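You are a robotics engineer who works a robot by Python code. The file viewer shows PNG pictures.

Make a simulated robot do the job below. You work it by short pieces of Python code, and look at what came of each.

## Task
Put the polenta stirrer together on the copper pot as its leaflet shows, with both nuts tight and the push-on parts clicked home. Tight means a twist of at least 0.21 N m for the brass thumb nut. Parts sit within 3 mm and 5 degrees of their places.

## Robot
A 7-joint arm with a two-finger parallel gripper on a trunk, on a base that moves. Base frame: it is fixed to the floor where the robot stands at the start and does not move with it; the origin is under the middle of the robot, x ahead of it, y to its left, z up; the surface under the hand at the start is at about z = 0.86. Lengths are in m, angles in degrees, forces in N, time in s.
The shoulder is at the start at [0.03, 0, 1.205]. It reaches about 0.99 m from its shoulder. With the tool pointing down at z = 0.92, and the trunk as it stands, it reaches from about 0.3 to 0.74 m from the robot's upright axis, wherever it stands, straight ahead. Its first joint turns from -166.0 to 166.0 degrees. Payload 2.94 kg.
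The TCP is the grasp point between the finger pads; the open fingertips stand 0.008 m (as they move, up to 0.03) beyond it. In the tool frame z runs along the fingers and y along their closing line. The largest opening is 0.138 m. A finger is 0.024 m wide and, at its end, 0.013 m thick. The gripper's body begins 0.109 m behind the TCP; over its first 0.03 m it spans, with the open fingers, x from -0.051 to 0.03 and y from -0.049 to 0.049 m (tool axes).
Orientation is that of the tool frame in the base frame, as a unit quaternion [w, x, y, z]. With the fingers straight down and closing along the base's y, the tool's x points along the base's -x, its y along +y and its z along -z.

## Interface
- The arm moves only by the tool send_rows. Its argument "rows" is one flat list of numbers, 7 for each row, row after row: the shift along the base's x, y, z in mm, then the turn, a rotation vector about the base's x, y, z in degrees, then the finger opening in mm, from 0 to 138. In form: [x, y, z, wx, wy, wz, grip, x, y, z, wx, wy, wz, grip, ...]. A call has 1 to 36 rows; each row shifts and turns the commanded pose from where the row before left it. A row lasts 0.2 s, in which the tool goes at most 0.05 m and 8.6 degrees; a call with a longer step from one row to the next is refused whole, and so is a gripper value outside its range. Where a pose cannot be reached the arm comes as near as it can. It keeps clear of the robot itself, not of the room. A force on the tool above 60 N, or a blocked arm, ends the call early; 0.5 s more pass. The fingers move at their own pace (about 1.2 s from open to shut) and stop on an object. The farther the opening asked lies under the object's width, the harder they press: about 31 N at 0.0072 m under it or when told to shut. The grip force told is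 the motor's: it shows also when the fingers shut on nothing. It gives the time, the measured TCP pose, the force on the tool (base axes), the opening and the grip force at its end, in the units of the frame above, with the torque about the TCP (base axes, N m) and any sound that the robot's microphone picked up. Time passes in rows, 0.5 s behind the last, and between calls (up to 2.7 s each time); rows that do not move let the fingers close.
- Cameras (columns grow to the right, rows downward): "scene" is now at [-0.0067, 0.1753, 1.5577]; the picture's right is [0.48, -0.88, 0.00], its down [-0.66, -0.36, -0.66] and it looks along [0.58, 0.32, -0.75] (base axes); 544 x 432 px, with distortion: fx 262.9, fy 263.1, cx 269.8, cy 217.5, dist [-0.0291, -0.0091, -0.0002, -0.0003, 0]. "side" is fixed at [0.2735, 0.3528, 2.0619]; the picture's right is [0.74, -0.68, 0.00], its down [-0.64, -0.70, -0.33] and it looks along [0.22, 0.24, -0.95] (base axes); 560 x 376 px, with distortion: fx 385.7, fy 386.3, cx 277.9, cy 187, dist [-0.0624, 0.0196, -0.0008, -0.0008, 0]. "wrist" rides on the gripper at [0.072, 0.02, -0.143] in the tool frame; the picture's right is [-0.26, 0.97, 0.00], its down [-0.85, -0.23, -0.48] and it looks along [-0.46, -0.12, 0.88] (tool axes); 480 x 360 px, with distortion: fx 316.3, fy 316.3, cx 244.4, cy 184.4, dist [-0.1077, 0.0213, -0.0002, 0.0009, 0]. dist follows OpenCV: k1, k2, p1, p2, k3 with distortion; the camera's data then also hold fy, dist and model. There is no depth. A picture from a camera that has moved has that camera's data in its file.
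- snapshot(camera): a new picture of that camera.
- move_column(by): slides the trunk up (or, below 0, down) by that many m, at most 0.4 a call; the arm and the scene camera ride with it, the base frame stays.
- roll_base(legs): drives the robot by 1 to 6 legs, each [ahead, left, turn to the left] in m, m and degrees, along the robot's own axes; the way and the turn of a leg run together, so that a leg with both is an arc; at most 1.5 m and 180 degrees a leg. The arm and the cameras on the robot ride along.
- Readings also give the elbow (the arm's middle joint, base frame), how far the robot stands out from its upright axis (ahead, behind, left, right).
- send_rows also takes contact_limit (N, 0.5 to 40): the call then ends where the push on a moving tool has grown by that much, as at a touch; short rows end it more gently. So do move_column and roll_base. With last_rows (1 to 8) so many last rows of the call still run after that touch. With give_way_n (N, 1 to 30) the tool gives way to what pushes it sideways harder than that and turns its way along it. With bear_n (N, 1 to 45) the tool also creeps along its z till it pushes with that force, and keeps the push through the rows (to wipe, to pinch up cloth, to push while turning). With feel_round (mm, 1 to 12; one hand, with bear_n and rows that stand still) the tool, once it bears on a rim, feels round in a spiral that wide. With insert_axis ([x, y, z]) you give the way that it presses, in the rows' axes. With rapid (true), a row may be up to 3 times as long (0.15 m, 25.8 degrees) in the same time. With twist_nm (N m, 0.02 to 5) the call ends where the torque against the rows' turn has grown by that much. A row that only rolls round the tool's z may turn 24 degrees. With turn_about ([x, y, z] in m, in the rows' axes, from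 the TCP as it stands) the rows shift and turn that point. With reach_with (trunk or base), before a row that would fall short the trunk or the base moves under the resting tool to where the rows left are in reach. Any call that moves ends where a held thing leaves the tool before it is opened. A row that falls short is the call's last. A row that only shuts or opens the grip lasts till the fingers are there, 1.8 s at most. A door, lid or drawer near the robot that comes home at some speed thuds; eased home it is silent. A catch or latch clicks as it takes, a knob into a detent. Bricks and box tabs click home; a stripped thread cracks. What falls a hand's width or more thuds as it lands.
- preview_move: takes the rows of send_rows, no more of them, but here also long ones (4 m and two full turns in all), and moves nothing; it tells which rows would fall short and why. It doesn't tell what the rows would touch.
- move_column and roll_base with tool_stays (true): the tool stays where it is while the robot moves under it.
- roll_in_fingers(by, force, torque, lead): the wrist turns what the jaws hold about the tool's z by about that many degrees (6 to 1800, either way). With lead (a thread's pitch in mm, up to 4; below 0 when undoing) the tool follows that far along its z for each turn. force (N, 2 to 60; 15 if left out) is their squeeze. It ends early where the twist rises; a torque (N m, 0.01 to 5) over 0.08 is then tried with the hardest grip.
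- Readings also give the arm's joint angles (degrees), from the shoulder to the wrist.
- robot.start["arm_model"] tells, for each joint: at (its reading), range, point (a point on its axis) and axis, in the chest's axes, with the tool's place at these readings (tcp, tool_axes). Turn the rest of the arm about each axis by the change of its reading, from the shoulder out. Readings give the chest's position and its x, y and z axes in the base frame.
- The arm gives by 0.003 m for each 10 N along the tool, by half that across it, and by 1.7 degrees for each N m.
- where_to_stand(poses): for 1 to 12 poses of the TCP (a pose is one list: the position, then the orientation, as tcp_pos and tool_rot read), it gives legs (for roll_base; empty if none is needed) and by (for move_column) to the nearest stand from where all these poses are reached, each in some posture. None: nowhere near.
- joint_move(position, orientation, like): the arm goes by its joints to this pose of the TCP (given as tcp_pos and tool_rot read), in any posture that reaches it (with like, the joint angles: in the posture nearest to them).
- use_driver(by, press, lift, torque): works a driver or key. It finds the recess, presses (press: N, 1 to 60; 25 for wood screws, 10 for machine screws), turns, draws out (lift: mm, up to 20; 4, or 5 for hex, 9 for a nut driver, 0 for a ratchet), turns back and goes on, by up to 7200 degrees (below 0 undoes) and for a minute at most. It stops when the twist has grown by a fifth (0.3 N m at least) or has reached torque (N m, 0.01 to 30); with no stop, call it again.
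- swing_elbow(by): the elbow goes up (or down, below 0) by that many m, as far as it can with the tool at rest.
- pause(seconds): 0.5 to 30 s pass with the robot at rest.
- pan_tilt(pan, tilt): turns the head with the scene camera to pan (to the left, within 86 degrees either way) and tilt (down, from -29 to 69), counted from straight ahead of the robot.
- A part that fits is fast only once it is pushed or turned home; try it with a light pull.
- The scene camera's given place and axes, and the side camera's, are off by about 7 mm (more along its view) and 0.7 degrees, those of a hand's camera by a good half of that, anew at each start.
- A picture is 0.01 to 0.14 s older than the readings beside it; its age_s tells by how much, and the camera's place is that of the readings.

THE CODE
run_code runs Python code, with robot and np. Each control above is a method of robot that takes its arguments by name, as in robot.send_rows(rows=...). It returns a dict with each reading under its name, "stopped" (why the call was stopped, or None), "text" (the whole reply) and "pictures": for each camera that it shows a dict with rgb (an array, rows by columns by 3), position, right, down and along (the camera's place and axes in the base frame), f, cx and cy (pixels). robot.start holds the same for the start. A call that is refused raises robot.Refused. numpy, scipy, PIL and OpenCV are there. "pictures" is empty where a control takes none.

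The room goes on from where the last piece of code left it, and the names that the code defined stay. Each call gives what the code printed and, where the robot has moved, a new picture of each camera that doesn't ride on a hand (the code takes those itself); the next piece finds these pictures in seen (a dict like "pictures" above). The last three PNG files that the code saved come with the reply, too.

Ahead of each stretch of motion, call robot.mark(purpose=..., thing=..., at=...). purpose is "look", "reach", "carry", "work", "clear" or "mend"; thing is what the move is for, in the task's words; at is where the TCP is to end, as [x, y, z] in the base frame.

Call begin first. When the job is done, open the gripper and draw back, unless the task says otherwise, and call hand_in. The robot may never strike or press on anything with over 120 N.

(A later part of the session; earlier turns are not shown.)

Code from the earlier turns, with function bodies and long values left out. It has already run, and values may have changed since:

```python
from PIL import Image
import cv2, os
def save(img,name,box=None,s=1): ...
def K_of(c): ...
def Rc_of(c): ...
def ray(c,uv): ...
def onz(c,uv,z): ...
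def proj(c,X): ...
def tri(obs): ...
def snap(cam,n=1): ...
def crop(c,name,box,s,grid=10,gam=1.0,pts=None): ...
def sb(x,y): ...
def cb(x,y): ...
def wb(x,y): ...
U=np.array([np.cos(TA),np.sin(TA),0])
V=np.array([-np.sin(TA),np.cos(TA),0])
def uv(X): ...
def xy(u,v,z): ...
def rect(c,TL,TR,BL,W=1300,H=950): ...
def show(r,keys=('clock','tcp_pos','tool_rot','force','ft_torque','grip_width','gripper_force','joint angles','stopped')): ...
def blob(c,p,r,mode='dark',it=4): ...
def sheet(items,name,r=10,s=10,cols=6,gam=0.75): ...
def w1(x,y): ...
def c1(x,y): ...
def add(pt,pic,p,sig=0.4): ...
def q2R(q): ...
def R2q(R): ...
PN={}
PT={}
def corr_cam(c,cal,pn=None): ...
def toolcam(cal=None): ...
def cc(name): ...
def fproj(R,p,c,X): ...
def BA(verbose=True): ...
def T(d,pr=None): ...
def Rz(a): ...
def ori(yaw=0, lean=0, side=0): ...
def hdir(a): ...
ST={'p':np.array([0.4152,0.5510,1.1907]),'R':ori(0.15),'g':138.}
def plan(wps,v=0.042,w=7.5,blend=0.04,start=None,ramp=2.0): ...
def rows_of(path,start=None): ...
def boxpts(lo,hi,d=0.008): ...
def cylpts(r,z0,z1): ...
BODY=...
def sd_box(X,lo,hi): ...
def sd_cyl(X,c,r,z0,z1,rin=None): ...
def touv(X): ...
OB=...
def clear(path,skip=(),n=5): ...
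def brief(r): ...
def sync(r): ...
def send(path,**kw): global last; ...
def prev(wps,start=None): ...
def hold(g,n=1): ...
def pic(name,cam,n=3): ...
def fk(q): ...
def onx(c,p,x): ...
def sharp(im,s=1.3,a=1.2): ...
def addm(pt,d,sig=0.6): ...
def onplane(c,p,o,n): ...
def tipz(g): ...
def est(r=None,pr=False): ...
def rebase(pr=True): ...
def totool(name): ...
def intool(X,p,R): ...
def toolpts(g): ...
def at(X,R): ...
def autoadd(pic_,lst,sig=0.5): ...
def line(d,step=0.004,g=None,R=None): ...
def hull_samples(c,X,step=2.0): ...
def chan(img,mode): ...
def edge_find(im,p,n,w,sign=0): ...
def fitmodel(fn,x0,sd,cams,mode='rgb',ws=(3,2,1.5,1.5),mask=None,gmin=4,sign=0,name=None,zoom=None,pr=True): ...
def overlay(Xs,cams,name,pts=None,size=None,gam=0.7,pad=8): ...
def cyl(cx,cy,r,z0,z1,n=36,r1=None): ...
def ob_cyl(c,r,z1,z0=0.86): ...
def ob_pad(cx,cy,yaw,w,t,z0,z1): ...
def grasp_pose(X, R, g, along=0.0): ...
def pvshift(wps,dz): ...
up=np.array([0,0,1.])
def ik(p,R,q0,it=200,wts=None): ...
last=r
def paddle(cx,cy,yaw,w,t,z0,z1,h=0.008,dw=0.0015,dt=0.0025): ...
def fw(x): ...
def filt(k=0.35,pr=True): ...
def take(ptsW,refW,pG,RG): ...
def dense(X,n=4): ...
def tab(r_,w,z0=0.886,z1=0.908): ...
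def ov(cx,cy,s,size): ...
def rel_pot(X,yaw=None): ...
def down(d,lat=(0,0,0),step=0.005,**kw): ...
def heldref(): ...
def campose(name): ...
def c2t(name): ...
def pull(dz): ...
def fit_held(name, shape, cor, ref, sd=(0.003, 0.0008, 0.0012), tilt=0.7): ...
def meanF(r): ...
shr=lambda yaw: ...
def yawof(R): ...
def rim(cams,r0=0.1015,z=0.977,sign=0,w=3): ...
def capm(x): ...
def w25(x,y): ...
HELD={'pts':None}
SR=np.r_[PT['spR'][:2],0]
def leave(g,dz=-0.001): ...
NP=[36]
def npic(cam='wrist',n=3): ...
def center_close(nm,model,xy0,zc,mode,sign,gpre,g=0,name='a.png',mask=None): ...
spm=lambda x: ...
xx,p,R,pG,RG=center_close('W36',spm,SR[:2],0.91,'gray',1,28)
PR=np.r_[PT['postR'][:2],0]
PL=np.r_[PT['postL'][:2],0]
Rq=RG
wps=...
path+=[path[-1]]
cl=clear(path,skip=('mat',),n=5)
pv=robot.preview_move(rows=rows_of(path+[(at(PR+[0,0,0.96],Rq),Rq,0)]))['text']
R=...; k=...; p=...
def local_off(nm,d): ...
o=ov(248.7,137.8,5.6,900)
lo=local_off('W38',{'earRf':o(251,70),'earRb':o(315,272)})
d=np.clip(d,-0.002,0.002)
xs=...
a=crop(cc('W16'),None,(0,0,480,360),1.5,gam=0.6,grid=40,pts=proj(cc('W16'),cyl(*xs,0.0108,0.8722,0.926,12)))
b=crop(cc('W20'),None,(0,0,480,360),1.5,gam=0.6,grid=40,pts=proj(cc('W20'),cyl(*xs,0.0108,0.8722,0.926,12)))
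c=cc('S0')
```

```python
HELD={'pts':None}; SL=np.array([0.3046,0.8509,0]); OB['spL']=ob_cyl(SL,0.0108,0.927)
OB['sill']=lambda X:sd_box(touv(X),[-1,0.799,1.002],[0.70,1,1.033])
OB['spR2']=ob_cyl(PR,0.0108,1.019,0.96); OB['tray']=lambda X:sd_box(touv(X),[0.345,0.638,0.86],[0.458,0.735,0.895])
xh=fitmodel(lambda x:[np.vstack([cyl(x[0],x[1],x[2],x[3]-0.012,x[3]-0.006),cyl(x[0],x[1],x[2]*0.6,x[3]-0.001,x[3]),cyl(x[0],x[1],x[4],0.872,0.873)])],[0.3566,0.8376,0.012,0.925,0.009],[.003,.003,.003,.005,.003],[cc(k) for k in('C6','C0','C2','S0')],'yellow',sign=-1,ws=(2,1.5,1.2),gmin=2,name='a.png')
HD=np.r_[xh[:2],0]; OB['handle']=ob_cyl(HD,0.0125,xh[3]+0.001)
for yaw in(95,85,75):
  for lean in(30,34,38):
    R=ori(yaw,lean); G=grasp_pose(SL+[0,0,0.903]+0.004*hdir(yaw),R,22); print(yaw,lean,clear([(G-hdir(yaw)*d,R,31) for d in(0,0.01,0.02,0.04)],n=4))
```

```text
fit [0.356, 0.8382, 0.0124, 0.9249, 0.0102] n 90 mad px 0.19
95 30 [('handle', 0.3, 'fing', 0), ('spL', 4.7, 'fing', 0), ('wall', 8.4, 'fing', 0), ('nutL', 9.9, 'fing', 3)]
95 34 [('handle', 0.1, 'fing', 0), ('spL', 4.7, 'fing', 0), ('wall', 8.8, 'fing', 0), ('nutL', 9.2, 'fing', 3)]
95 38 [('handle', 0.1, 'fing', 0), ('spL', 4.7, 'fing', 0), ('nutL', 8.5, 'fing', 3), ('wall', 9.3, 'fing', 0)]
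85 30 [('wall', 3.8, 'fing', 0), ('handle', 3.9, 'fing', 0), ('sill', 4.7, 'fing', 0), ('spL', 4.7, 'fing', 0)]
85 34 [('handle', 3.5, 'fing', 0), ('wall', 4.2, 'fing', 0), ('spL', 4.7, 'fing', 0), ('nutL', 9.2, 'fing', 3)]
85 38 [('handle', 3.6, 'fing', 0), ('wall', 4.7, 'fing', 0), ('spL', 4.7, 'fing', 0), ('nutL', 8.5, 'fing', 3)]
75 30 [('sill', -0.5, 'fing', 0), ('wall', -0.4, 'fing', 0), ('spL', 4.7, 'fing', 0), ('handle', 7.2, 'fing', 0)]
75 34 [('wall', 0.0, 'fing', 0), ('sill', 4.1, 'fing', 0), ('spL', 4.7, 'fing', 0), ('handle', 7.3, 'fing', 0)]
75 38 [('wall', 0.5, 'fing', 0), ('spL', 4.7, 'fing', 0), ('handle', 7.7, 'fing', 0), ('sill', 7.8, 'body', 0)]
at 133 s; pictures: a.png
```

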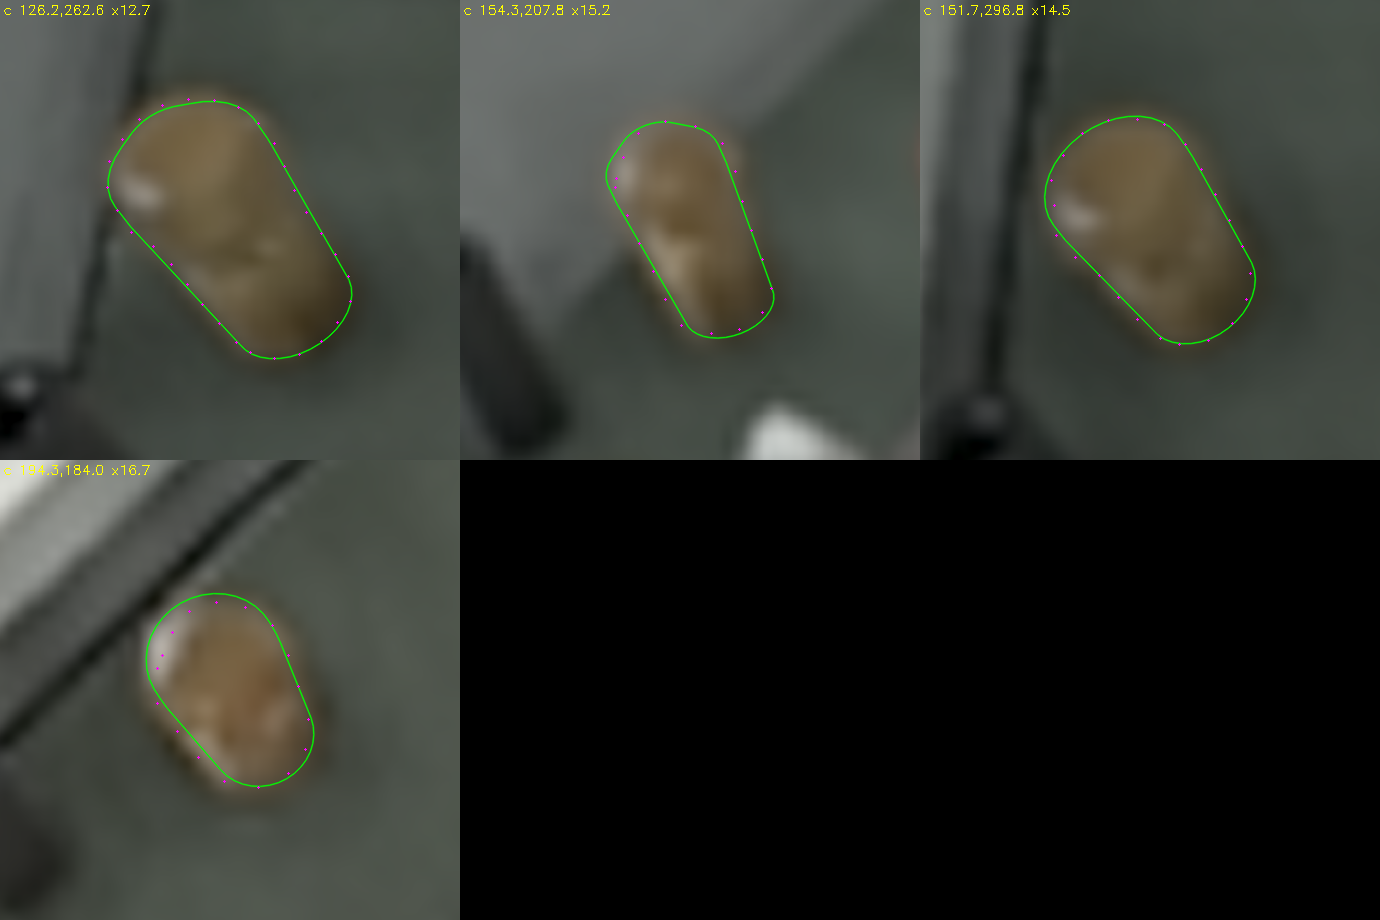

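```python
def _tp(g):
    h=g/2e3; z=tipz(g); f=[]
    kn=np.array([[x,h+0.013+0.0095*np.cos(a),zc+0.0095*np.sin(a)] for x in np.linspace(-.0145,.0145,7) for a in np.linspace(0,2*np.pi,14,endpoint=False) for zc in(z-0.039,z-0.081)])
    a=np.vstack([boxpts([-.012,h,z-0.033],[.012,h+0.013,z],0.004),boxpts([-.0125,h+0.001,z-0.08],[.0125,h+0.019,z-0.036],0.006),kn])
    l=np.array([[x,y0+(y1-y0)*t,z-0.08+(-0.109-(z-0.08))*t] for x in(-.015,0,.015) for t in np.linspace(0,1,8) for y0,y1 in((h+0.002,0.02),(h+0.024,0.047))])
    o={'fing':np.vstack([np.vstack([a,l])*[1,s,1] for s in(1,-1)])}; o.update(BODY); return o
Rsl=ori(91,33); Gsl=grasp_pose(SL+[0,0,0.907]+0.003*hdir(91),Rsl,22); preS=Gsl-0.05*hdir(91)+[0,0,0.022]
print(clear(plan([(Gsl,Rsl,31)],start={'p':preS,'R':Rsl,'g':34},v=0.008)))
ST['g']=0; rebase(False); p0,rel,s1=leave(36,0)
wps=[(p0+[-0.004,0,0.05],None,36,0.02),(p0+[-0.07,0.03,0.095],ori(12,8),36,0.04),([0.335,0.50,1.10],ori(50,10),36,0.05),([0.315,0.70,1.02],ori(85,27),34,0.05),(preS,Rsl,34,0,0.03)]
path=plan(wps,start=s1,w=8); path+=[path[-1]]; cl=clear(path,n=7); print(cl,len(path))
pv=robot.preview_move(rows=rows_of(rel+path+[(Gsl,Rsl,30)]))['text']; print(pv)
if 'every row' in pv and cl[0][1]>5:
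    robot.mark(purpose='clear',thing='spacer',at=list(wps[0][0])); send(rel)
    robot.mark(purpose='reach',thing='second spacer',at=list(Gsl))
    r=send(path); p,R=filt(0.4)
    nm,c=npic(); print(nm); npic('side'); npic('scene')
    crop(c,'a.png',(0,0,480,360),3,grid=20,gam=0.7,pts=proj(c,np.vstack([cyl(*SL[:2],0.0108,0.8722,0.926,16),[xy(u_,0.803,z_) for u_ in np.arange(0.25,0.55,0.02) for z_ in(1.005,1.031)]])))
```

```text
[('spL', 4.7, 'fing', 8), ('handle', 6.7, 'fing', 8), ('wall', 7.9, 'fing', 8), ('sill', 12.5, 'fing', 8), ('nutL', 24.0, 'fing', 4)]
[('spR2', 7.0, 'fing', 0), ('postR', 12.5, 'fing', 1), ('handle', 21.2, 'fing', 19), ('lid', 22.6, 'fing', 0), ('pot', 24.6, 'fing', 0), ('spL', 31.0, 'fing', 19), ('nutL', 35.4, 'fing', 19)] 21
every row is in reach
t 133.6 tcp [0.4329, 0.3009, 1.0227] err [-1.3 -0.2 -0.3] [0.02 0.   0.05] F [-0.7, 0.0, -0.2] M [0.0, 0.04, -0.01] w 0.036 0.0 J [26.1, 16.5, 7.4, 124.4, 2.4, 30.9, -23.3] stop None
    ['mean force: [0.36, 0.06, 0.33]', "joints allow a turn about the tool's z of: [250.0, -210.0]"]
t 140.1 tcp [0.3064, 0.7884, 0.9558] err [0.7 0.8 1.7] [-0.23 -0.38 -0.01] F [0.1, -1.1, 0.7] M [0.0, 0.02, 0.04] w 0.0337 0.0 J [-60.1, 31.5, -24.7, 132.3, 98.1, 37.2, -142.0] stop None
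    ["joints allow a turn about the tool's z of: [310.0, -30.0]"]
  est [0.3069 0.7886 0.9561] vs cmd [1.2 1.  2. ] [-0.21 -0.4  -0.07] cam-tcp [0.9 0.4 0.6]
W39
at 140 s; pictures: scene, side, a.png
```

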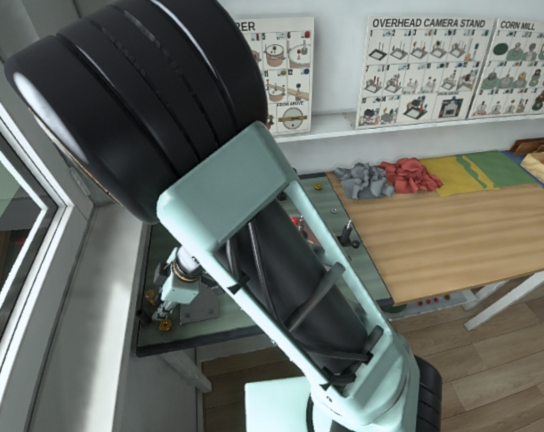

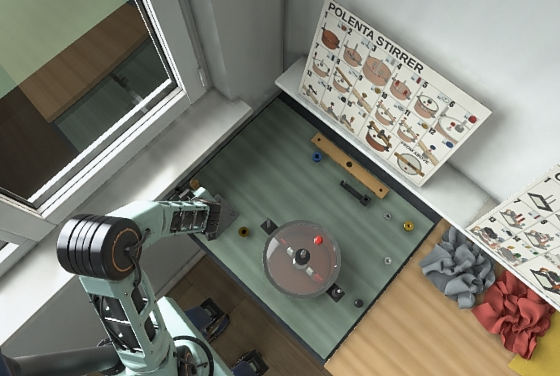

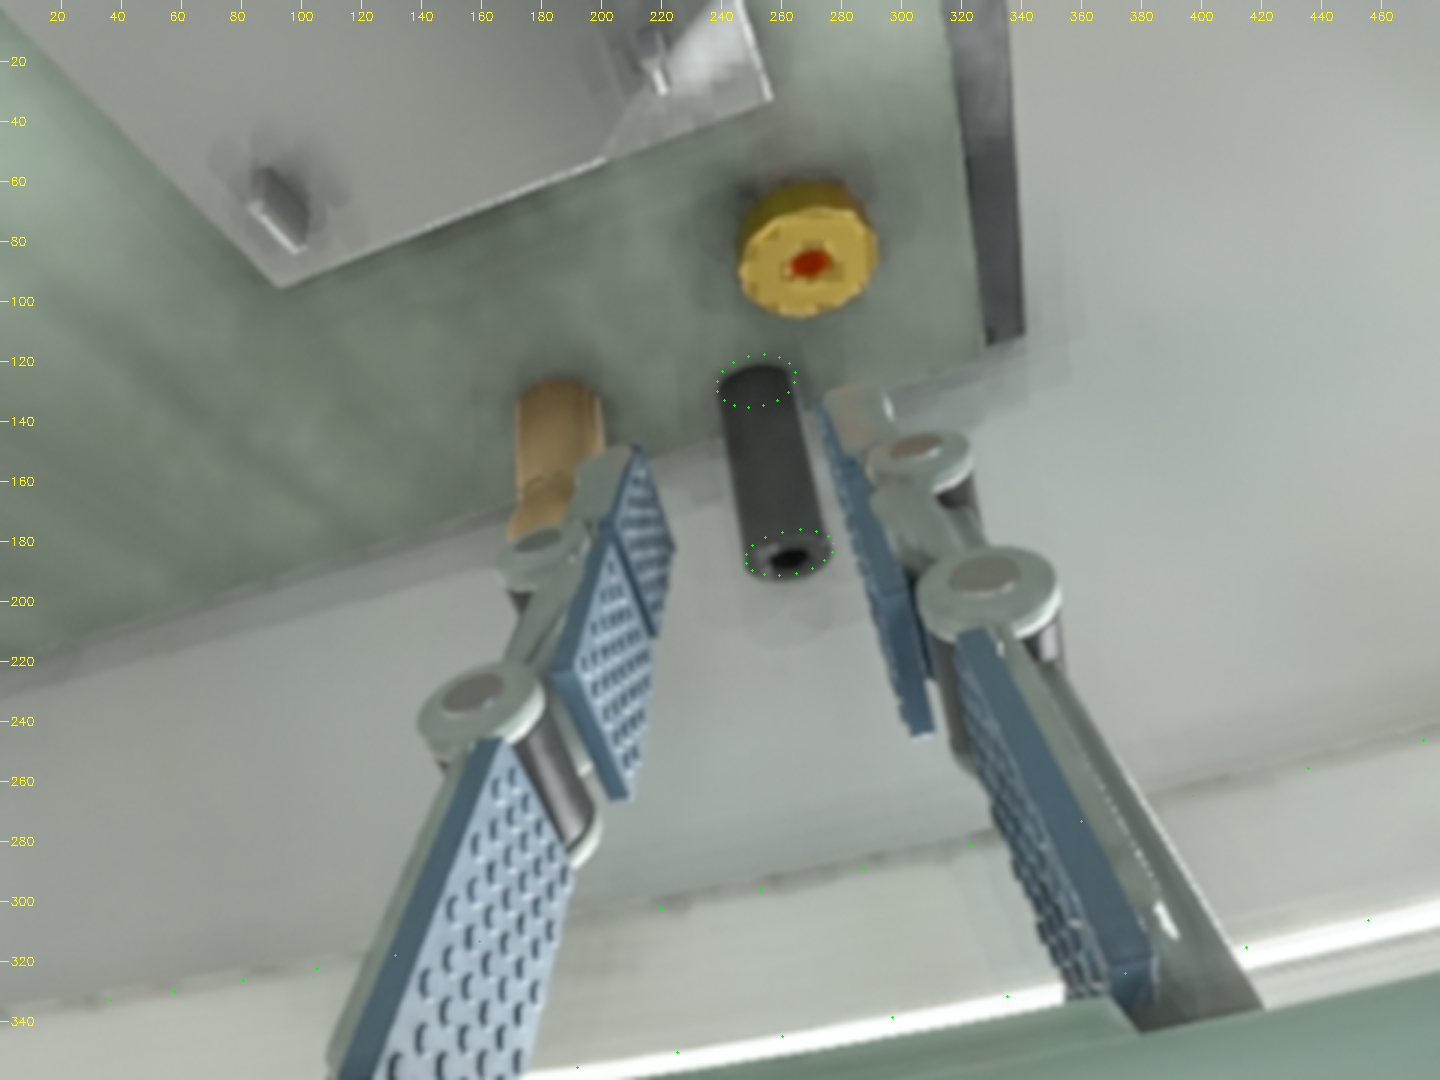

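```python
addm('spL',{'W39':(262.5,185.2),'W16':(270.8,283.2),'C6':(108.5,277.3),'C0':(138,209.6),'S0':(177.2,188.7),'C2':(139,312.2)},0.6)
addm('nutLtop',{'W39':(269,87),'W20':(381,169.5),'C6':(140.2,293.4),'S0':(185.6,208.8),'C2':(164.7,324)},0.6)
BA(False); print({k:np.round(PT[k],4) for k in('spL','spR','nutLtop','nutRtop')},{k:np.round(np.r_[v[:3]*1e3,np.degrees(v[3:])],2) for k,v in PN.items() if k in('W39','W20','W16')})
SL=np.r_[PT['spL'][:2],0]; OB['spL']=ob_cyl(SL,0.0108,0.927)
Gsl=grasp_pose(SL+[0,0,0.907]+0.002*hdir(91),Rsl,22)
path=plan([(Gsl,Rsl,31)],v=0.014,ramp=1.5); cl=clear(path); print(cl)
if cl[0][1]>4:
    r=send(path,contact_limit=6); filt(); nm,c=npic(); print(nm)
    overlay(spm(SL),[c],'a.png',pad=50,size=800)
```

```text
{'spL': array([0.3044, 0.8507, 0.9261]), 'spR': array([0.7031, 0.2836, 0.9267]), 'nutLtop': array([0.2846, 0.7976, 0.8861]), 'nutRtop': array([0.7631, 0.285 , 0.8866])} {'W16': array([ 0.02,  0.41,  0.45,  0.03, -0.  , -0.01]), 'W20': array([-0.19,  0.78,  0.5 ,  0.06,  0.02, -0.01]), 'W39': array([-0.35, -0.56, -0.62, -0.04,  0.01,  0.02])}
[('spL', 4.7, 'fing', 5), ('handle', 7.2, 'fing', 5), ('wall', 9.0, 'fing', 5), ('sill', 13.5, 'fing', 5), ('nutL', 24.2, 'fing', 3)]
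t 142.7 tcp [0.3047, 0.837, 0.9321] err [0.  0.5 0. ] [-0.31 -0.3   0.01] F [0.8, 0.2, -0.4] M [0.04, 0.02, 0.01] w 0.0316 0.0 J [-62.4, 37.1, -21.0, 126.2, 102.5, 34.7, -139.9] stop None
    ["joints allow a turn about the tool's z of: [360.0, -30.0]"]
  est [0.3042 0.8369 0.9324] vs cmd [-0.5  0.4  0.3] [-0.4  -0.33 -0.02] cam-tcp [-1.  -0.3  0.5]
W42
at 143 s; pictures: scene, side, a.png
```

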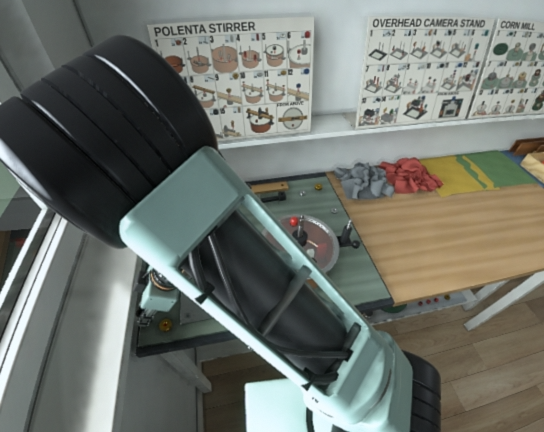

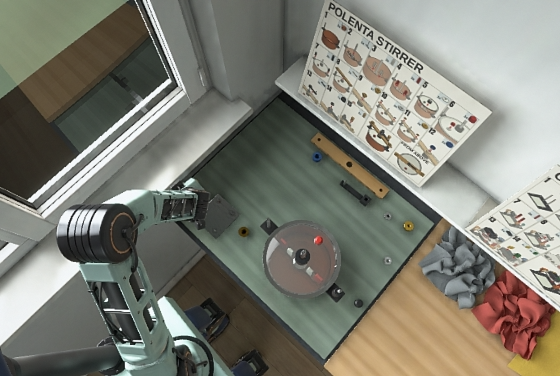

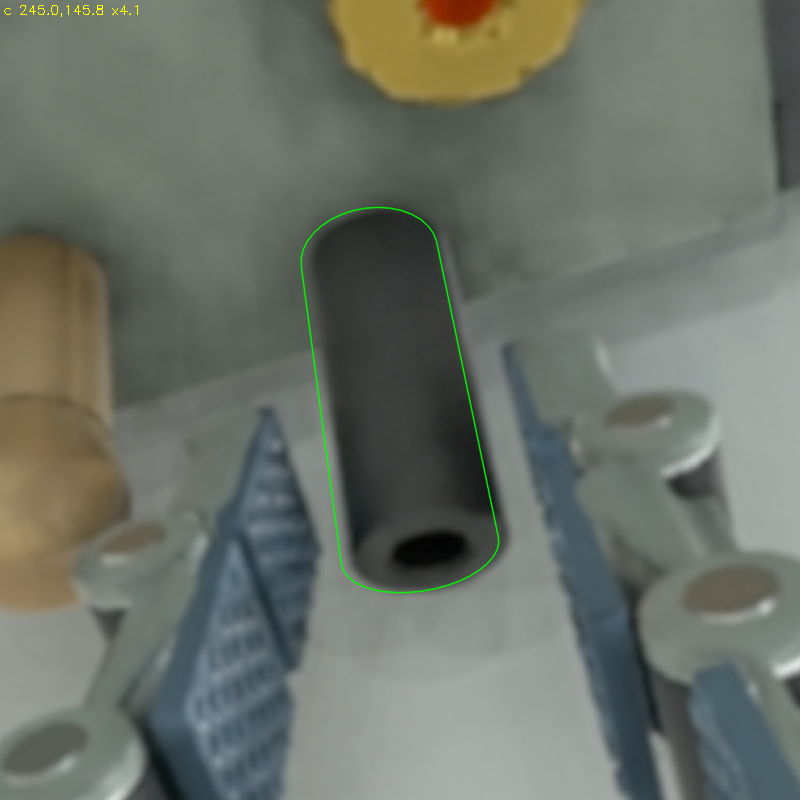

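```python
xx,p,R,pG,RG=center_close('W42',spm,SL[:2],0.915,'gray',1,27)
take(cyl(*xx,0.0107,0.8722,0.926,16),np.r_[xx,0.8722],p,R); print(HELD['ref']); del OB['spL']
a=crop(cc('W9'),None,(0,0,240,360),2.8,gam=0.7,grid=20); b=crop(cc('W23'),None,(0,0,240,360),2.8,gam=0.7,grid=20)
Image.fromarray(np.hstack([a,b])).save('b.png')
a=crop(cc('S30'),None,(90,250,290,376),6,gam=0.6,grid=20); Image.fromarray(a).save('c.png')
c=cc('W30'); print('wall',[np.round(uv(onz(c,q,0.872)),4) for q in[(231,170),(330,143),(478,102)]])
```

```text
fit [0.3032, 0.8514] n 118 mad px 0.12
offset in tool [-3.1702  0.4227 22.6225]
t 143.7 tcp [0.3053, 0.8355, 0.9322] err [ 1.2 -1.1  0. ] [-0.16 -0.19  0.02] F [0.3, 0.3, -0.6] M [0.0, -0.05, -0.01] w 0.0209 30.6 J [-62.4, 37.2, -21.0, 126.2, 102.6, 34.8, -140.1] stop None
    ["joints allow a turn about the tool's z of: [360.0, -30.0]"]
fit [0.3053, 0.8532] n 110 mad px 0.44
[ 0.0183 -0.0003  0.0609]
wall [array([0.88  , 0.1568, 0.872 ]), array([0.881, 0.249, 0.872]), array([0.8803, 0.3803, 0.872 ])]
at 144 s; pictures: scene, side, a.png, b.png, c.png
```

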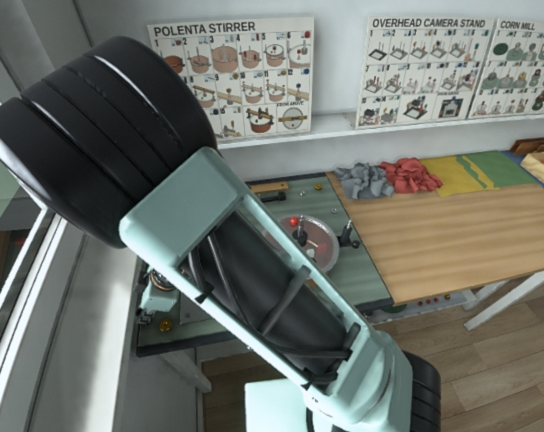

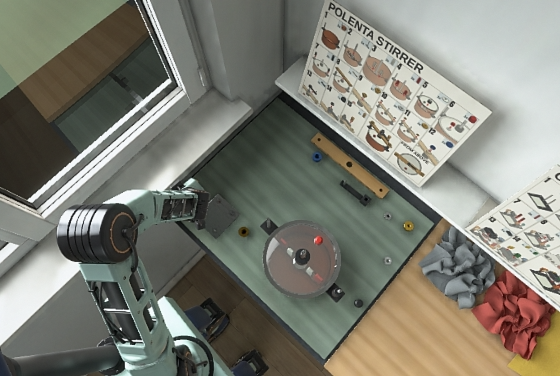

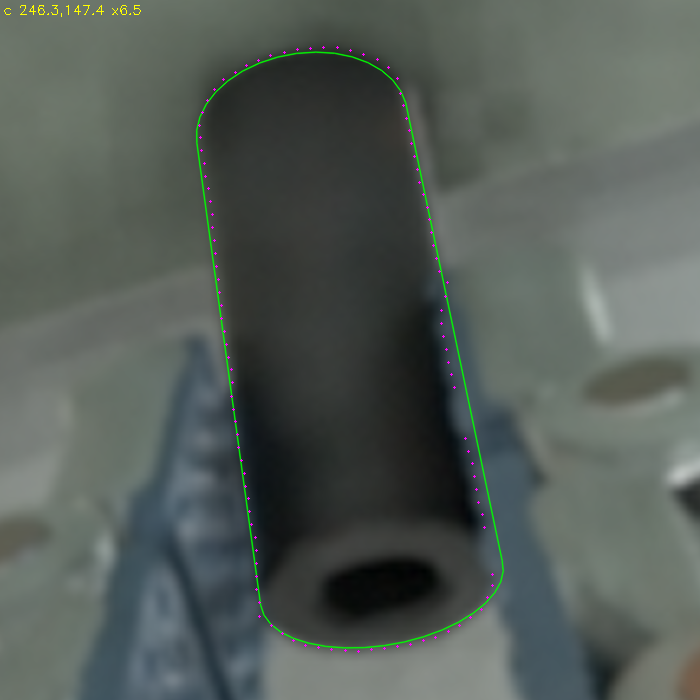

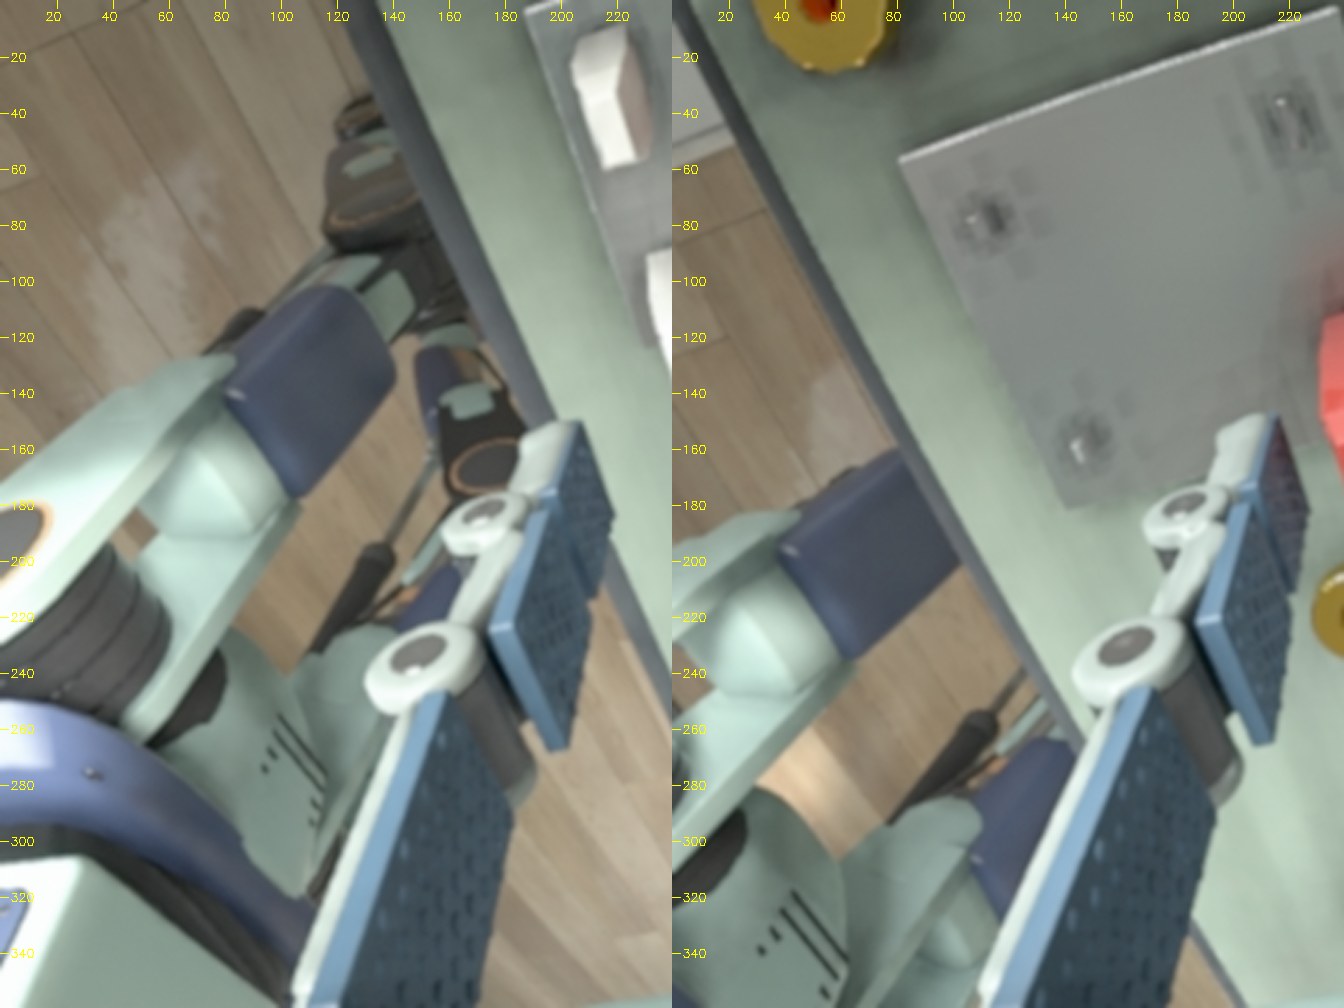

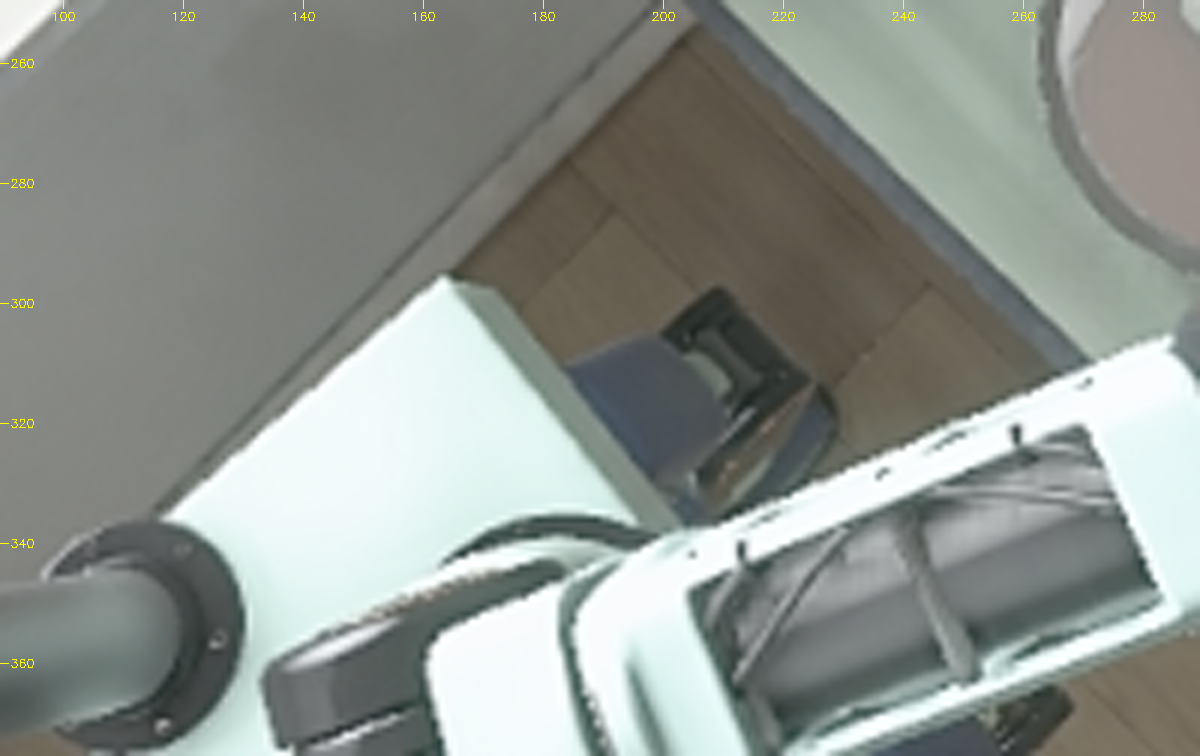

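```python
def fit_in_hand(nm,shape_fn,Xw,pG,RG,mode,sign,sd=(0.0009,0.0008),name=None,mask=None):
    # shape_fn(x,y,z) -> hull point sets with the reference point at x,y,z
    c=cc(nm); p,R=c2t(nm); ref=intool(Xw,pG,RG)[0]; ref[1]=0; o=R@ref+p
    a=np.cross(R[:,1],up); a/=np.linalg.norm(a); b=R[:,1]
    X=lambda x:o+x[0]*a+x[1]*b+x[2]*up
    x=fitmodel(lambda x:shape_fn(*X(x)),[0,0,0],[sd[0]*0.25,0.0008,sd[1]*0.25],[c],mode,sign=sign,name=name,mask=mask,ws=(3,2,1.5))
    return X(x),p,R
X,p,R=fit_in_hand('W43',lambda x,y,z:[cyl(x,y,0.0105,z,z+0.0542)],SL+[0,0,0.8722],pG,RG,'gray',1,name='a.png')
take(cyl(*X[:2],0.0107,X[2],X[2]+0.054,16),X,p,R); print(HELD['ref'],intool(SL+[0,0,0.8722],pG,RG))
OB['wall']=lambda X:np.minimum(0.882-X@U,0.845-X@V)
res={}
for yaw in (125,140,30,0,-30):
    Rq=Rz(yaw-91)@RG; Rm=Rz((yaw-91)*0.5)@RG
    wps=[(pG+[0,-0.004,0.012],None,0,0.006,0.012),(pG+[0.005,-0.06,0.03],None,0,0.03,0.03),(at([0.35,0.69,1.04],Rm),Rm,0,0.05),(at(PL+[-0.004,0.008,1.09],Rq),Rq,0,0.02),(at(PL+[0,0,1.062],Rq),Rq,0,0,0.018)]
    path=plan(wps,w=8); path+=[path[-1]]; cl=clear(path,skip=('mat',),n=4); pv=robot.preview_move(rows=rows_of(path+[(at(PL+[0,0,0.96],Rq),Rq,0)]))['text']
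    print(yaw,cl,len(path),pv,clear([(at(PL+[0,0,0.964],Rq),Rq,g) for g in(21,32)],n=4)); res[yaw]=(Rq,path)
```

```text
fit [0.0011, -0.0002, 0.0001] n 113 mad px 0.24
[ 0.019  -0.0002  0.0597] [[0.02   0.0007 0.0592]]
125 [('postL', 10.6, 'held', 14), ('nutL', 11.0, 'held', 2), ('wall', 11.6, 'held', 0), ('sill', 12.6, 'fing', 1)] 16 every row is in reach [('postL', 5.0, 'fing', 0), ('lid', 10.3, 'held', 0), ('pot', 14.3, 'held', 0), ('shaft', 18.5, 'body', 0)]
140 [('nutL', 10.4, 'held', 2), ('postL', 10.6, 'held', 14), ('wall', 11.6, 'held', 0), ('sill', 12.6, 'fing', 1)] 16 every row is in reach [('postL', 5.0, 'fing', 0), ('lid', 10.1, 'held', 0), ('pot', 14.1, 'held', 0), ('shaft', 42.6, 'body', 0)]
30 [('postL', 10.6, 'held', 15), ('wall', 11.6, 'held', 0), ('nutL', 11.9, 'held', 2), ('sill', 12.6, 'fing', 1)] 17 every row is in reach [('postL', 5.0, 'fing', 0), ('lid', 10.1, 'held', 0), ('pot', 14.1, 'held', 0), ('shaft', 67.0, 'fing', 1)]
0 [('nutL', 10.5, 'held', 2), ('postL', 10.6, 'held', 18), ('wall', 11.6, 'held', 0), ('sill', 12.6, 'fing', 1)] 20 every row is in reach [('postL', 5.0, 'fing', 0), ('lid', 10.1, 'held', 0), ('pot', 14.1, 'held', 0), ('shaft', 87.9, 'fing', 1)]
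-30 [('postL', 10.6, 'held', 22), ('nutL', 10.8, 'held', 2), ('wall', 11.6, 'held', 0), ('sill', 12.6, 'fing', 1)] 24 would fall short: row 10, 20 (row 10: the arm would meet the robot's body; short by 0.008 m and 3.0 degrees; another posture of the arm reaches the last pose; with reach_with the robot looks for a place from which the rows are in reach) [('postL', 5.0, 'fing', 0), ('lid', 10.3, 'held', 0), ('pot', 14.3, 'held', 0), ('bush', 89.2, 'held', 0)]
at 144 s; pictures: scene, side, a.png
```

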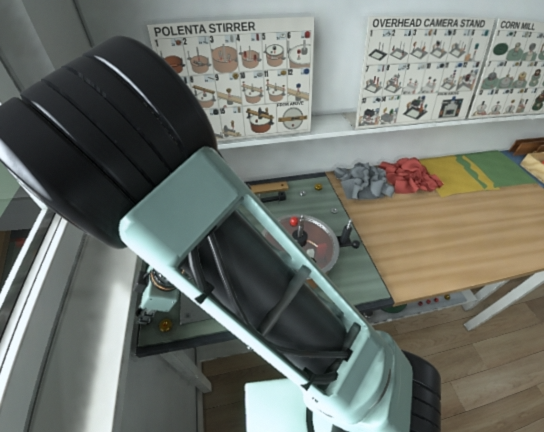

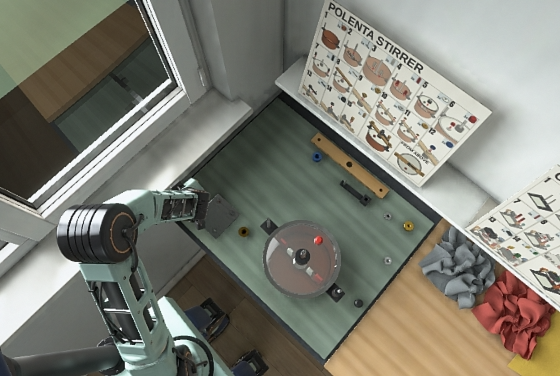

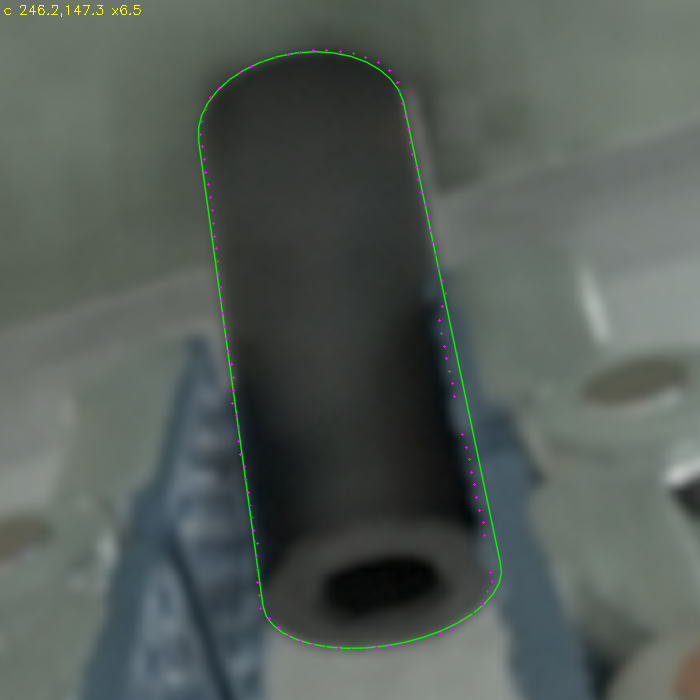

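```python
yaw=135; Rq=Rz(yaw-91)@RG; Rm=Rz((yaw-91)*0.5)@RG
wps=[(pG+[0,-0.005,0.014],None,0,0.006,0.012),(pG+[0.008,-0.06,0.04],None,0,0.03,0.03),(at([0.35,0.69,1.04],Rm),Rm,0,0.05),(at(PL+[-0.004,0.008,1.09],Rq),Rq,0,0.02),(at(PL+[0,0,1.062],Rq),Rq,0,0,0.018)]
path=plan(wps,w=8); path+=[path[-1]]; cl=clear(path,skip=('mat',),n=5); pv=robot.preview_move(rows=rows_of(path+[(at(PL+[0,0,0.96],Rq),Rq,0)]))['text']; print(cl,pv)
if 'every row' in pv and cl[0][1]>8:
    robot.mark(purpose='carry',thing='second spacer',at=list(at(PL+[0,0,0.964],Rq)))
    r=send(path); filt(0.3); print(heldref())
    nm,c=npic(); p,R=c2t(nm); k=R@HELD['ref']+p; print(nm,k)
    overlay([cyl(*k[:2],0.0107,k[2],k[2]+0.054),cyl(*PL[:2],0.004,1.03,1.052),cyl(*PL[:2],0.005,0.9637,1.03)],[c],'b.png',pad=20,size=900,gam=0.8)
    n2,s=npic('side',4); n3,sc=npic('scene',4); k2=heldref()
    overlay([cyl(*k2[:2],0.0107,k2[2],k2[2]+0.054),cyl(*PL[:2],0.004,1.03,1.052),cyl(*PL[:2],0.005,0.9637,1.03)],[s,sc],'c.png',pad=10,gam=0.8)
```

```text
[('postL', 10.6, 'held', 14), ('wall', 11.7, 'held', 0), ('sill', 12.1, 'fing', 1), ('nutL', 15.4, 'held', 2), ('handle', 22.1, 'fing', 0)] every row is in reach
t 147.1 tcp [0.4393, 0.5534, 1.1223] err [-0.5  0.3 -0.2] [0.1  0.22 0.07] F [0.4, -0.5, -0.4] M [-0.02, -0.01, 0.03] w 0.0209 31.3 J [-31.0, 33.1, -39.4, 94.3, 39.0, 90.3, -154.7] stop None
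    ["joints allow a turn about the tool's z of: [340.0, -20.0]"]
  est [0.4405 0.5535 1.1221] vs cmd [ 0.7  0.4 -0.4] [0.12 0.16 0.08] cam-tcp [ 2.3  0.1 -0.3]
[0.4292 0.5654 1.0617]
W44 [0.4305 0.5655 1.0615]
at 147 s; pictures: scene, side, b.png, c.png
```

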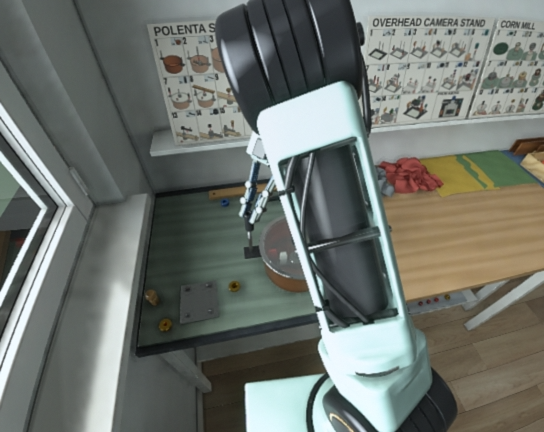

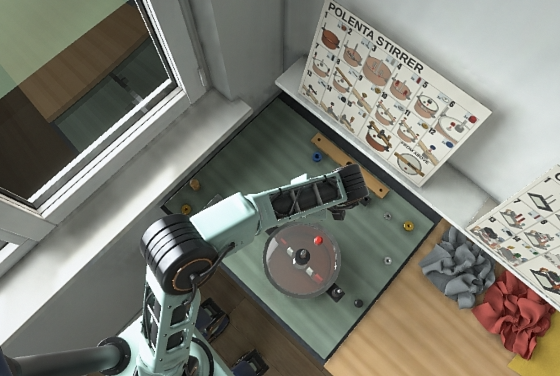

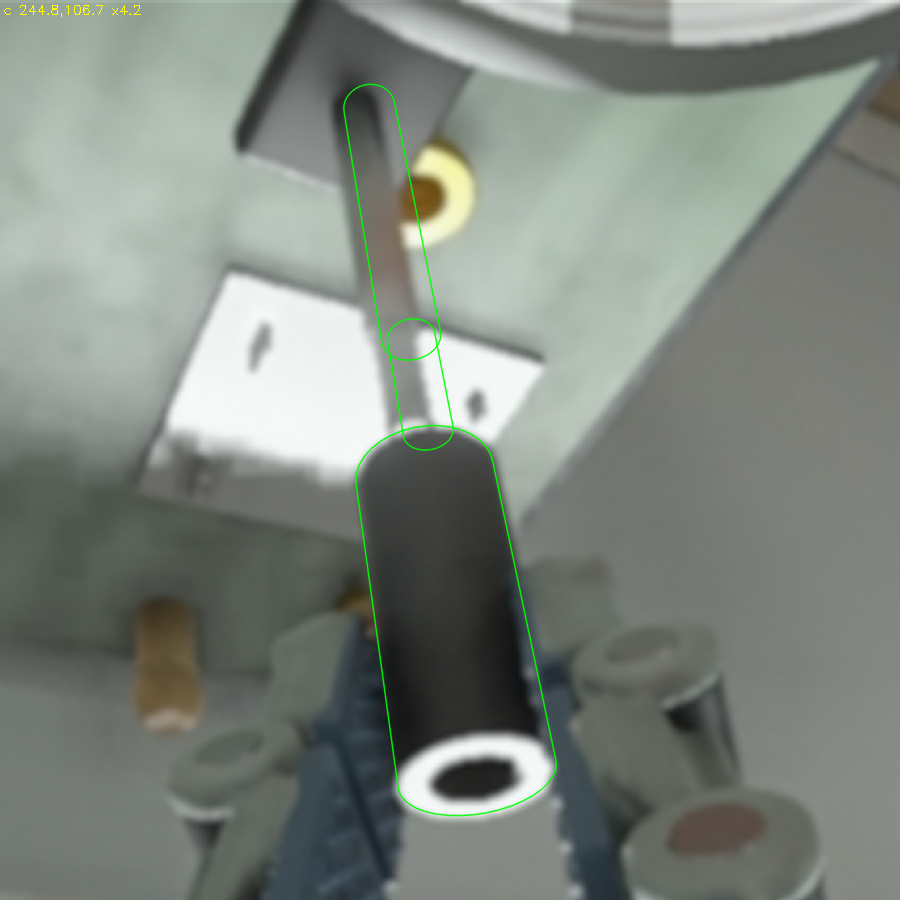

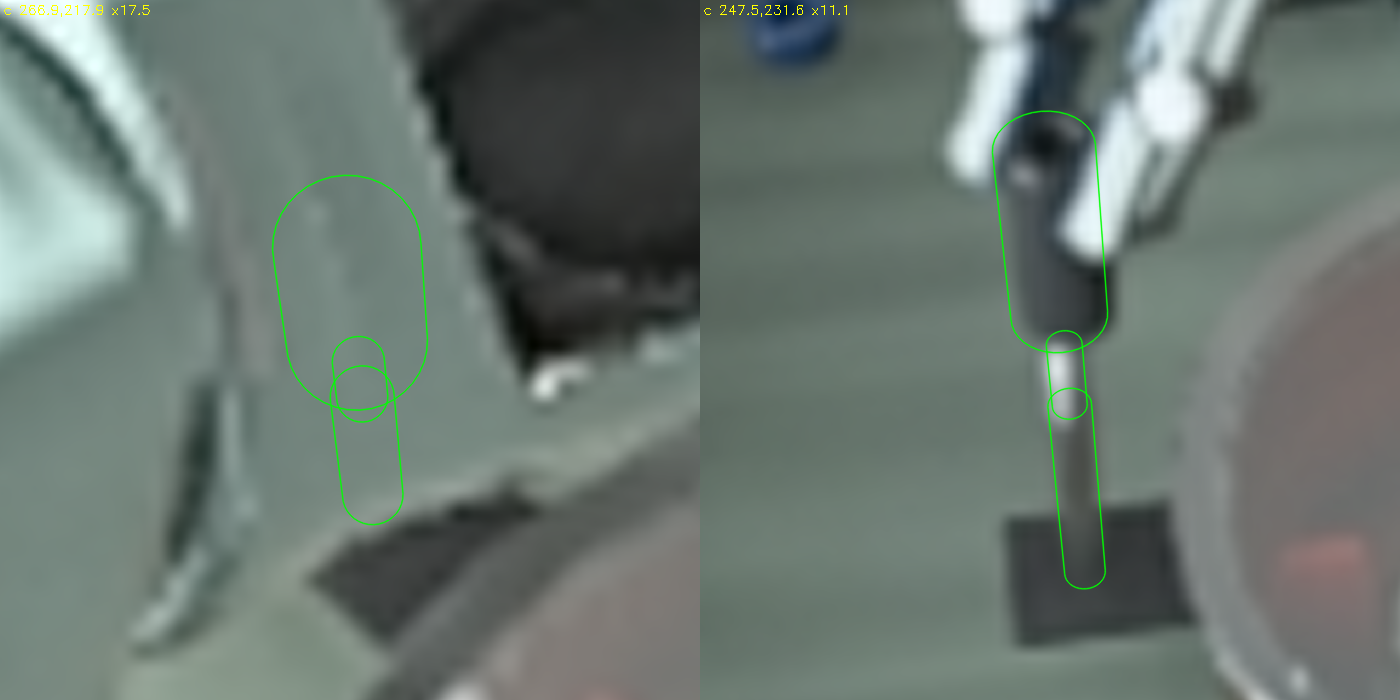

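```python
o=ov(244.8,106.7,4.2,900)
lo=local_off('W44',{'earLb':o(243,152)})
c=cc('W44'); print(onplane(c,o(408,410),PL,hdir(135))-PL, onplane(c,o(362,150),PL,hdir(135))-PL)
d=np.array([0.0,0.0011,0])
r=down(0.103,lat=d,step=0.005,contact_limit=6); print(heldref())
```

```text
local offsets mm [[1.2, -0.1]]
[0.0018 0.0018 1.0462] [0.002 0.002 0.976]
t 151.9 tcp [0.439, 0.5531, 1.0256] err [-1.  -1.2  6.2] [0.02 0.07 0.03] F [0.4, -0.5, 0.8] M [0.02, -0.02, -0.03] w 0.0209 30.3 J [-28.3, 41.4, -35.3, 98.6, 43.5, 80.3, -161.4] stop stopped in row 21: the force on the tool changed by as much as was asked; the commanded pose now lies on the row's line, as far along as the tool got
    ["joints allow a turn about the tool's z of: [350.0, -20.0]", "stopped in row 21: the force on the tool changed by as much as was asked; the commanded pose now lies on the row's line, as far along as the tool got"]
[0.4283 0.5652 0.9651]
at 152 s; pictures: scene, side
```

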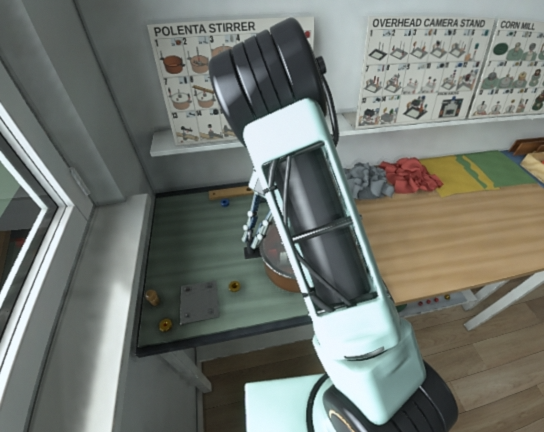

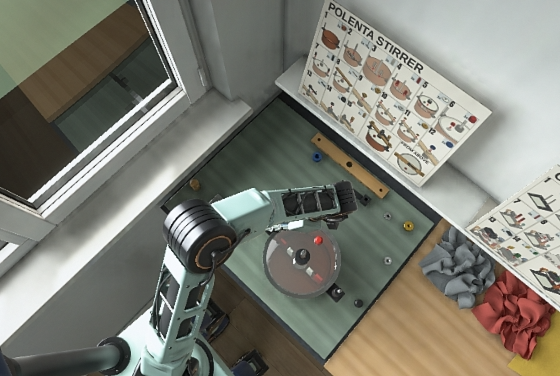

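```python
def cyl3(c,ax,r,h,n=20,m=2):
    a=np.cross(ax,[0.3,0.5,0.81]);a/=np.linalg.norm(a);b=np.cross(ax,a)
    return np.array([c+ax*t+r*(a*np.cos(w)+b*np.sin(w)) for t in np.linspace(-h,h,m) for w in np.linspace(0,2*np.pi,n,endpoint=False)])
def armpts(q,ch):
    P,R,J,A=fk(q); J=J+ch; f=J[5]-J[4]; L=np.linalg.norm(f); f/=L
    return {'wjoint':cyl3(J[5],A[5],0.036,0.042,20,5),'fore':np.vstack([cyl3(J[5]-f*t,f,0.046,0.001,16,1) for t in np.arange(0.03,0.33,0.02)]),'elbow':cyl3(J[3],A[3],0.062,0.05,16,3)}
def Jof(t):
    for l in t.split('\n'):
        if l.startswith('joint angles'): return eval(l.split(':')[1])
cells=[]
for nm,q,ch in [('C7',[-40.9,-29.5,-28.1,134.3,-33.7,36.3,30.1],[0.001,0.4278,1.0353]),('C1',[-14.9,5.1,3.3,106.6,-0.3,68.3,18.3],[0.0006,0.4274,1.2047]),('C33',[60.8,25.8,51.3,127.2,24.8,20.9,-82.2],[0.0006,0.428,1.205]),('S45',[-31.0,33.1,-39.4,94.3,39.0,90.3,-154.7],[0.0006,0.428,1.205])]:
    ap=armpts(q,np.array(ch)); P,R,J,A=fk(q); P=P+ch
    overlay([ap['wjoint'],ap['fore'][:16*5],cylpts(0.035,-0.24,-0.178)@R.T+P,BODY['body']@R.T+P],[cc(nm)],'t.png',size=650,pad=10); cells.append(np.array(Image.open('t.png')))
Image.fromarray(np.vstack([np.hstack(cells[:2]),np.hstack(cells[2:])])).save('a.png'); os.remove('t.png')
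a=crop(cc('W26'),None,(0,290,110,360),7,gam=0.6); b=crop(cc('W1'),None,(205,225,315,295),7,gam=0.6); c_=crop(cc('S0'),None,(325,160,435,230),7,gam=0.6); d_=crop(cc('W6'),None,(220,60,330,130),7,gam=0.6)
Image.fromarray(np.vstack([np.hstack([a,b]),np.hstack([c_,d_])])).save('b.png')
```

```text
at 152 s; pictures: a.png, b.png
```

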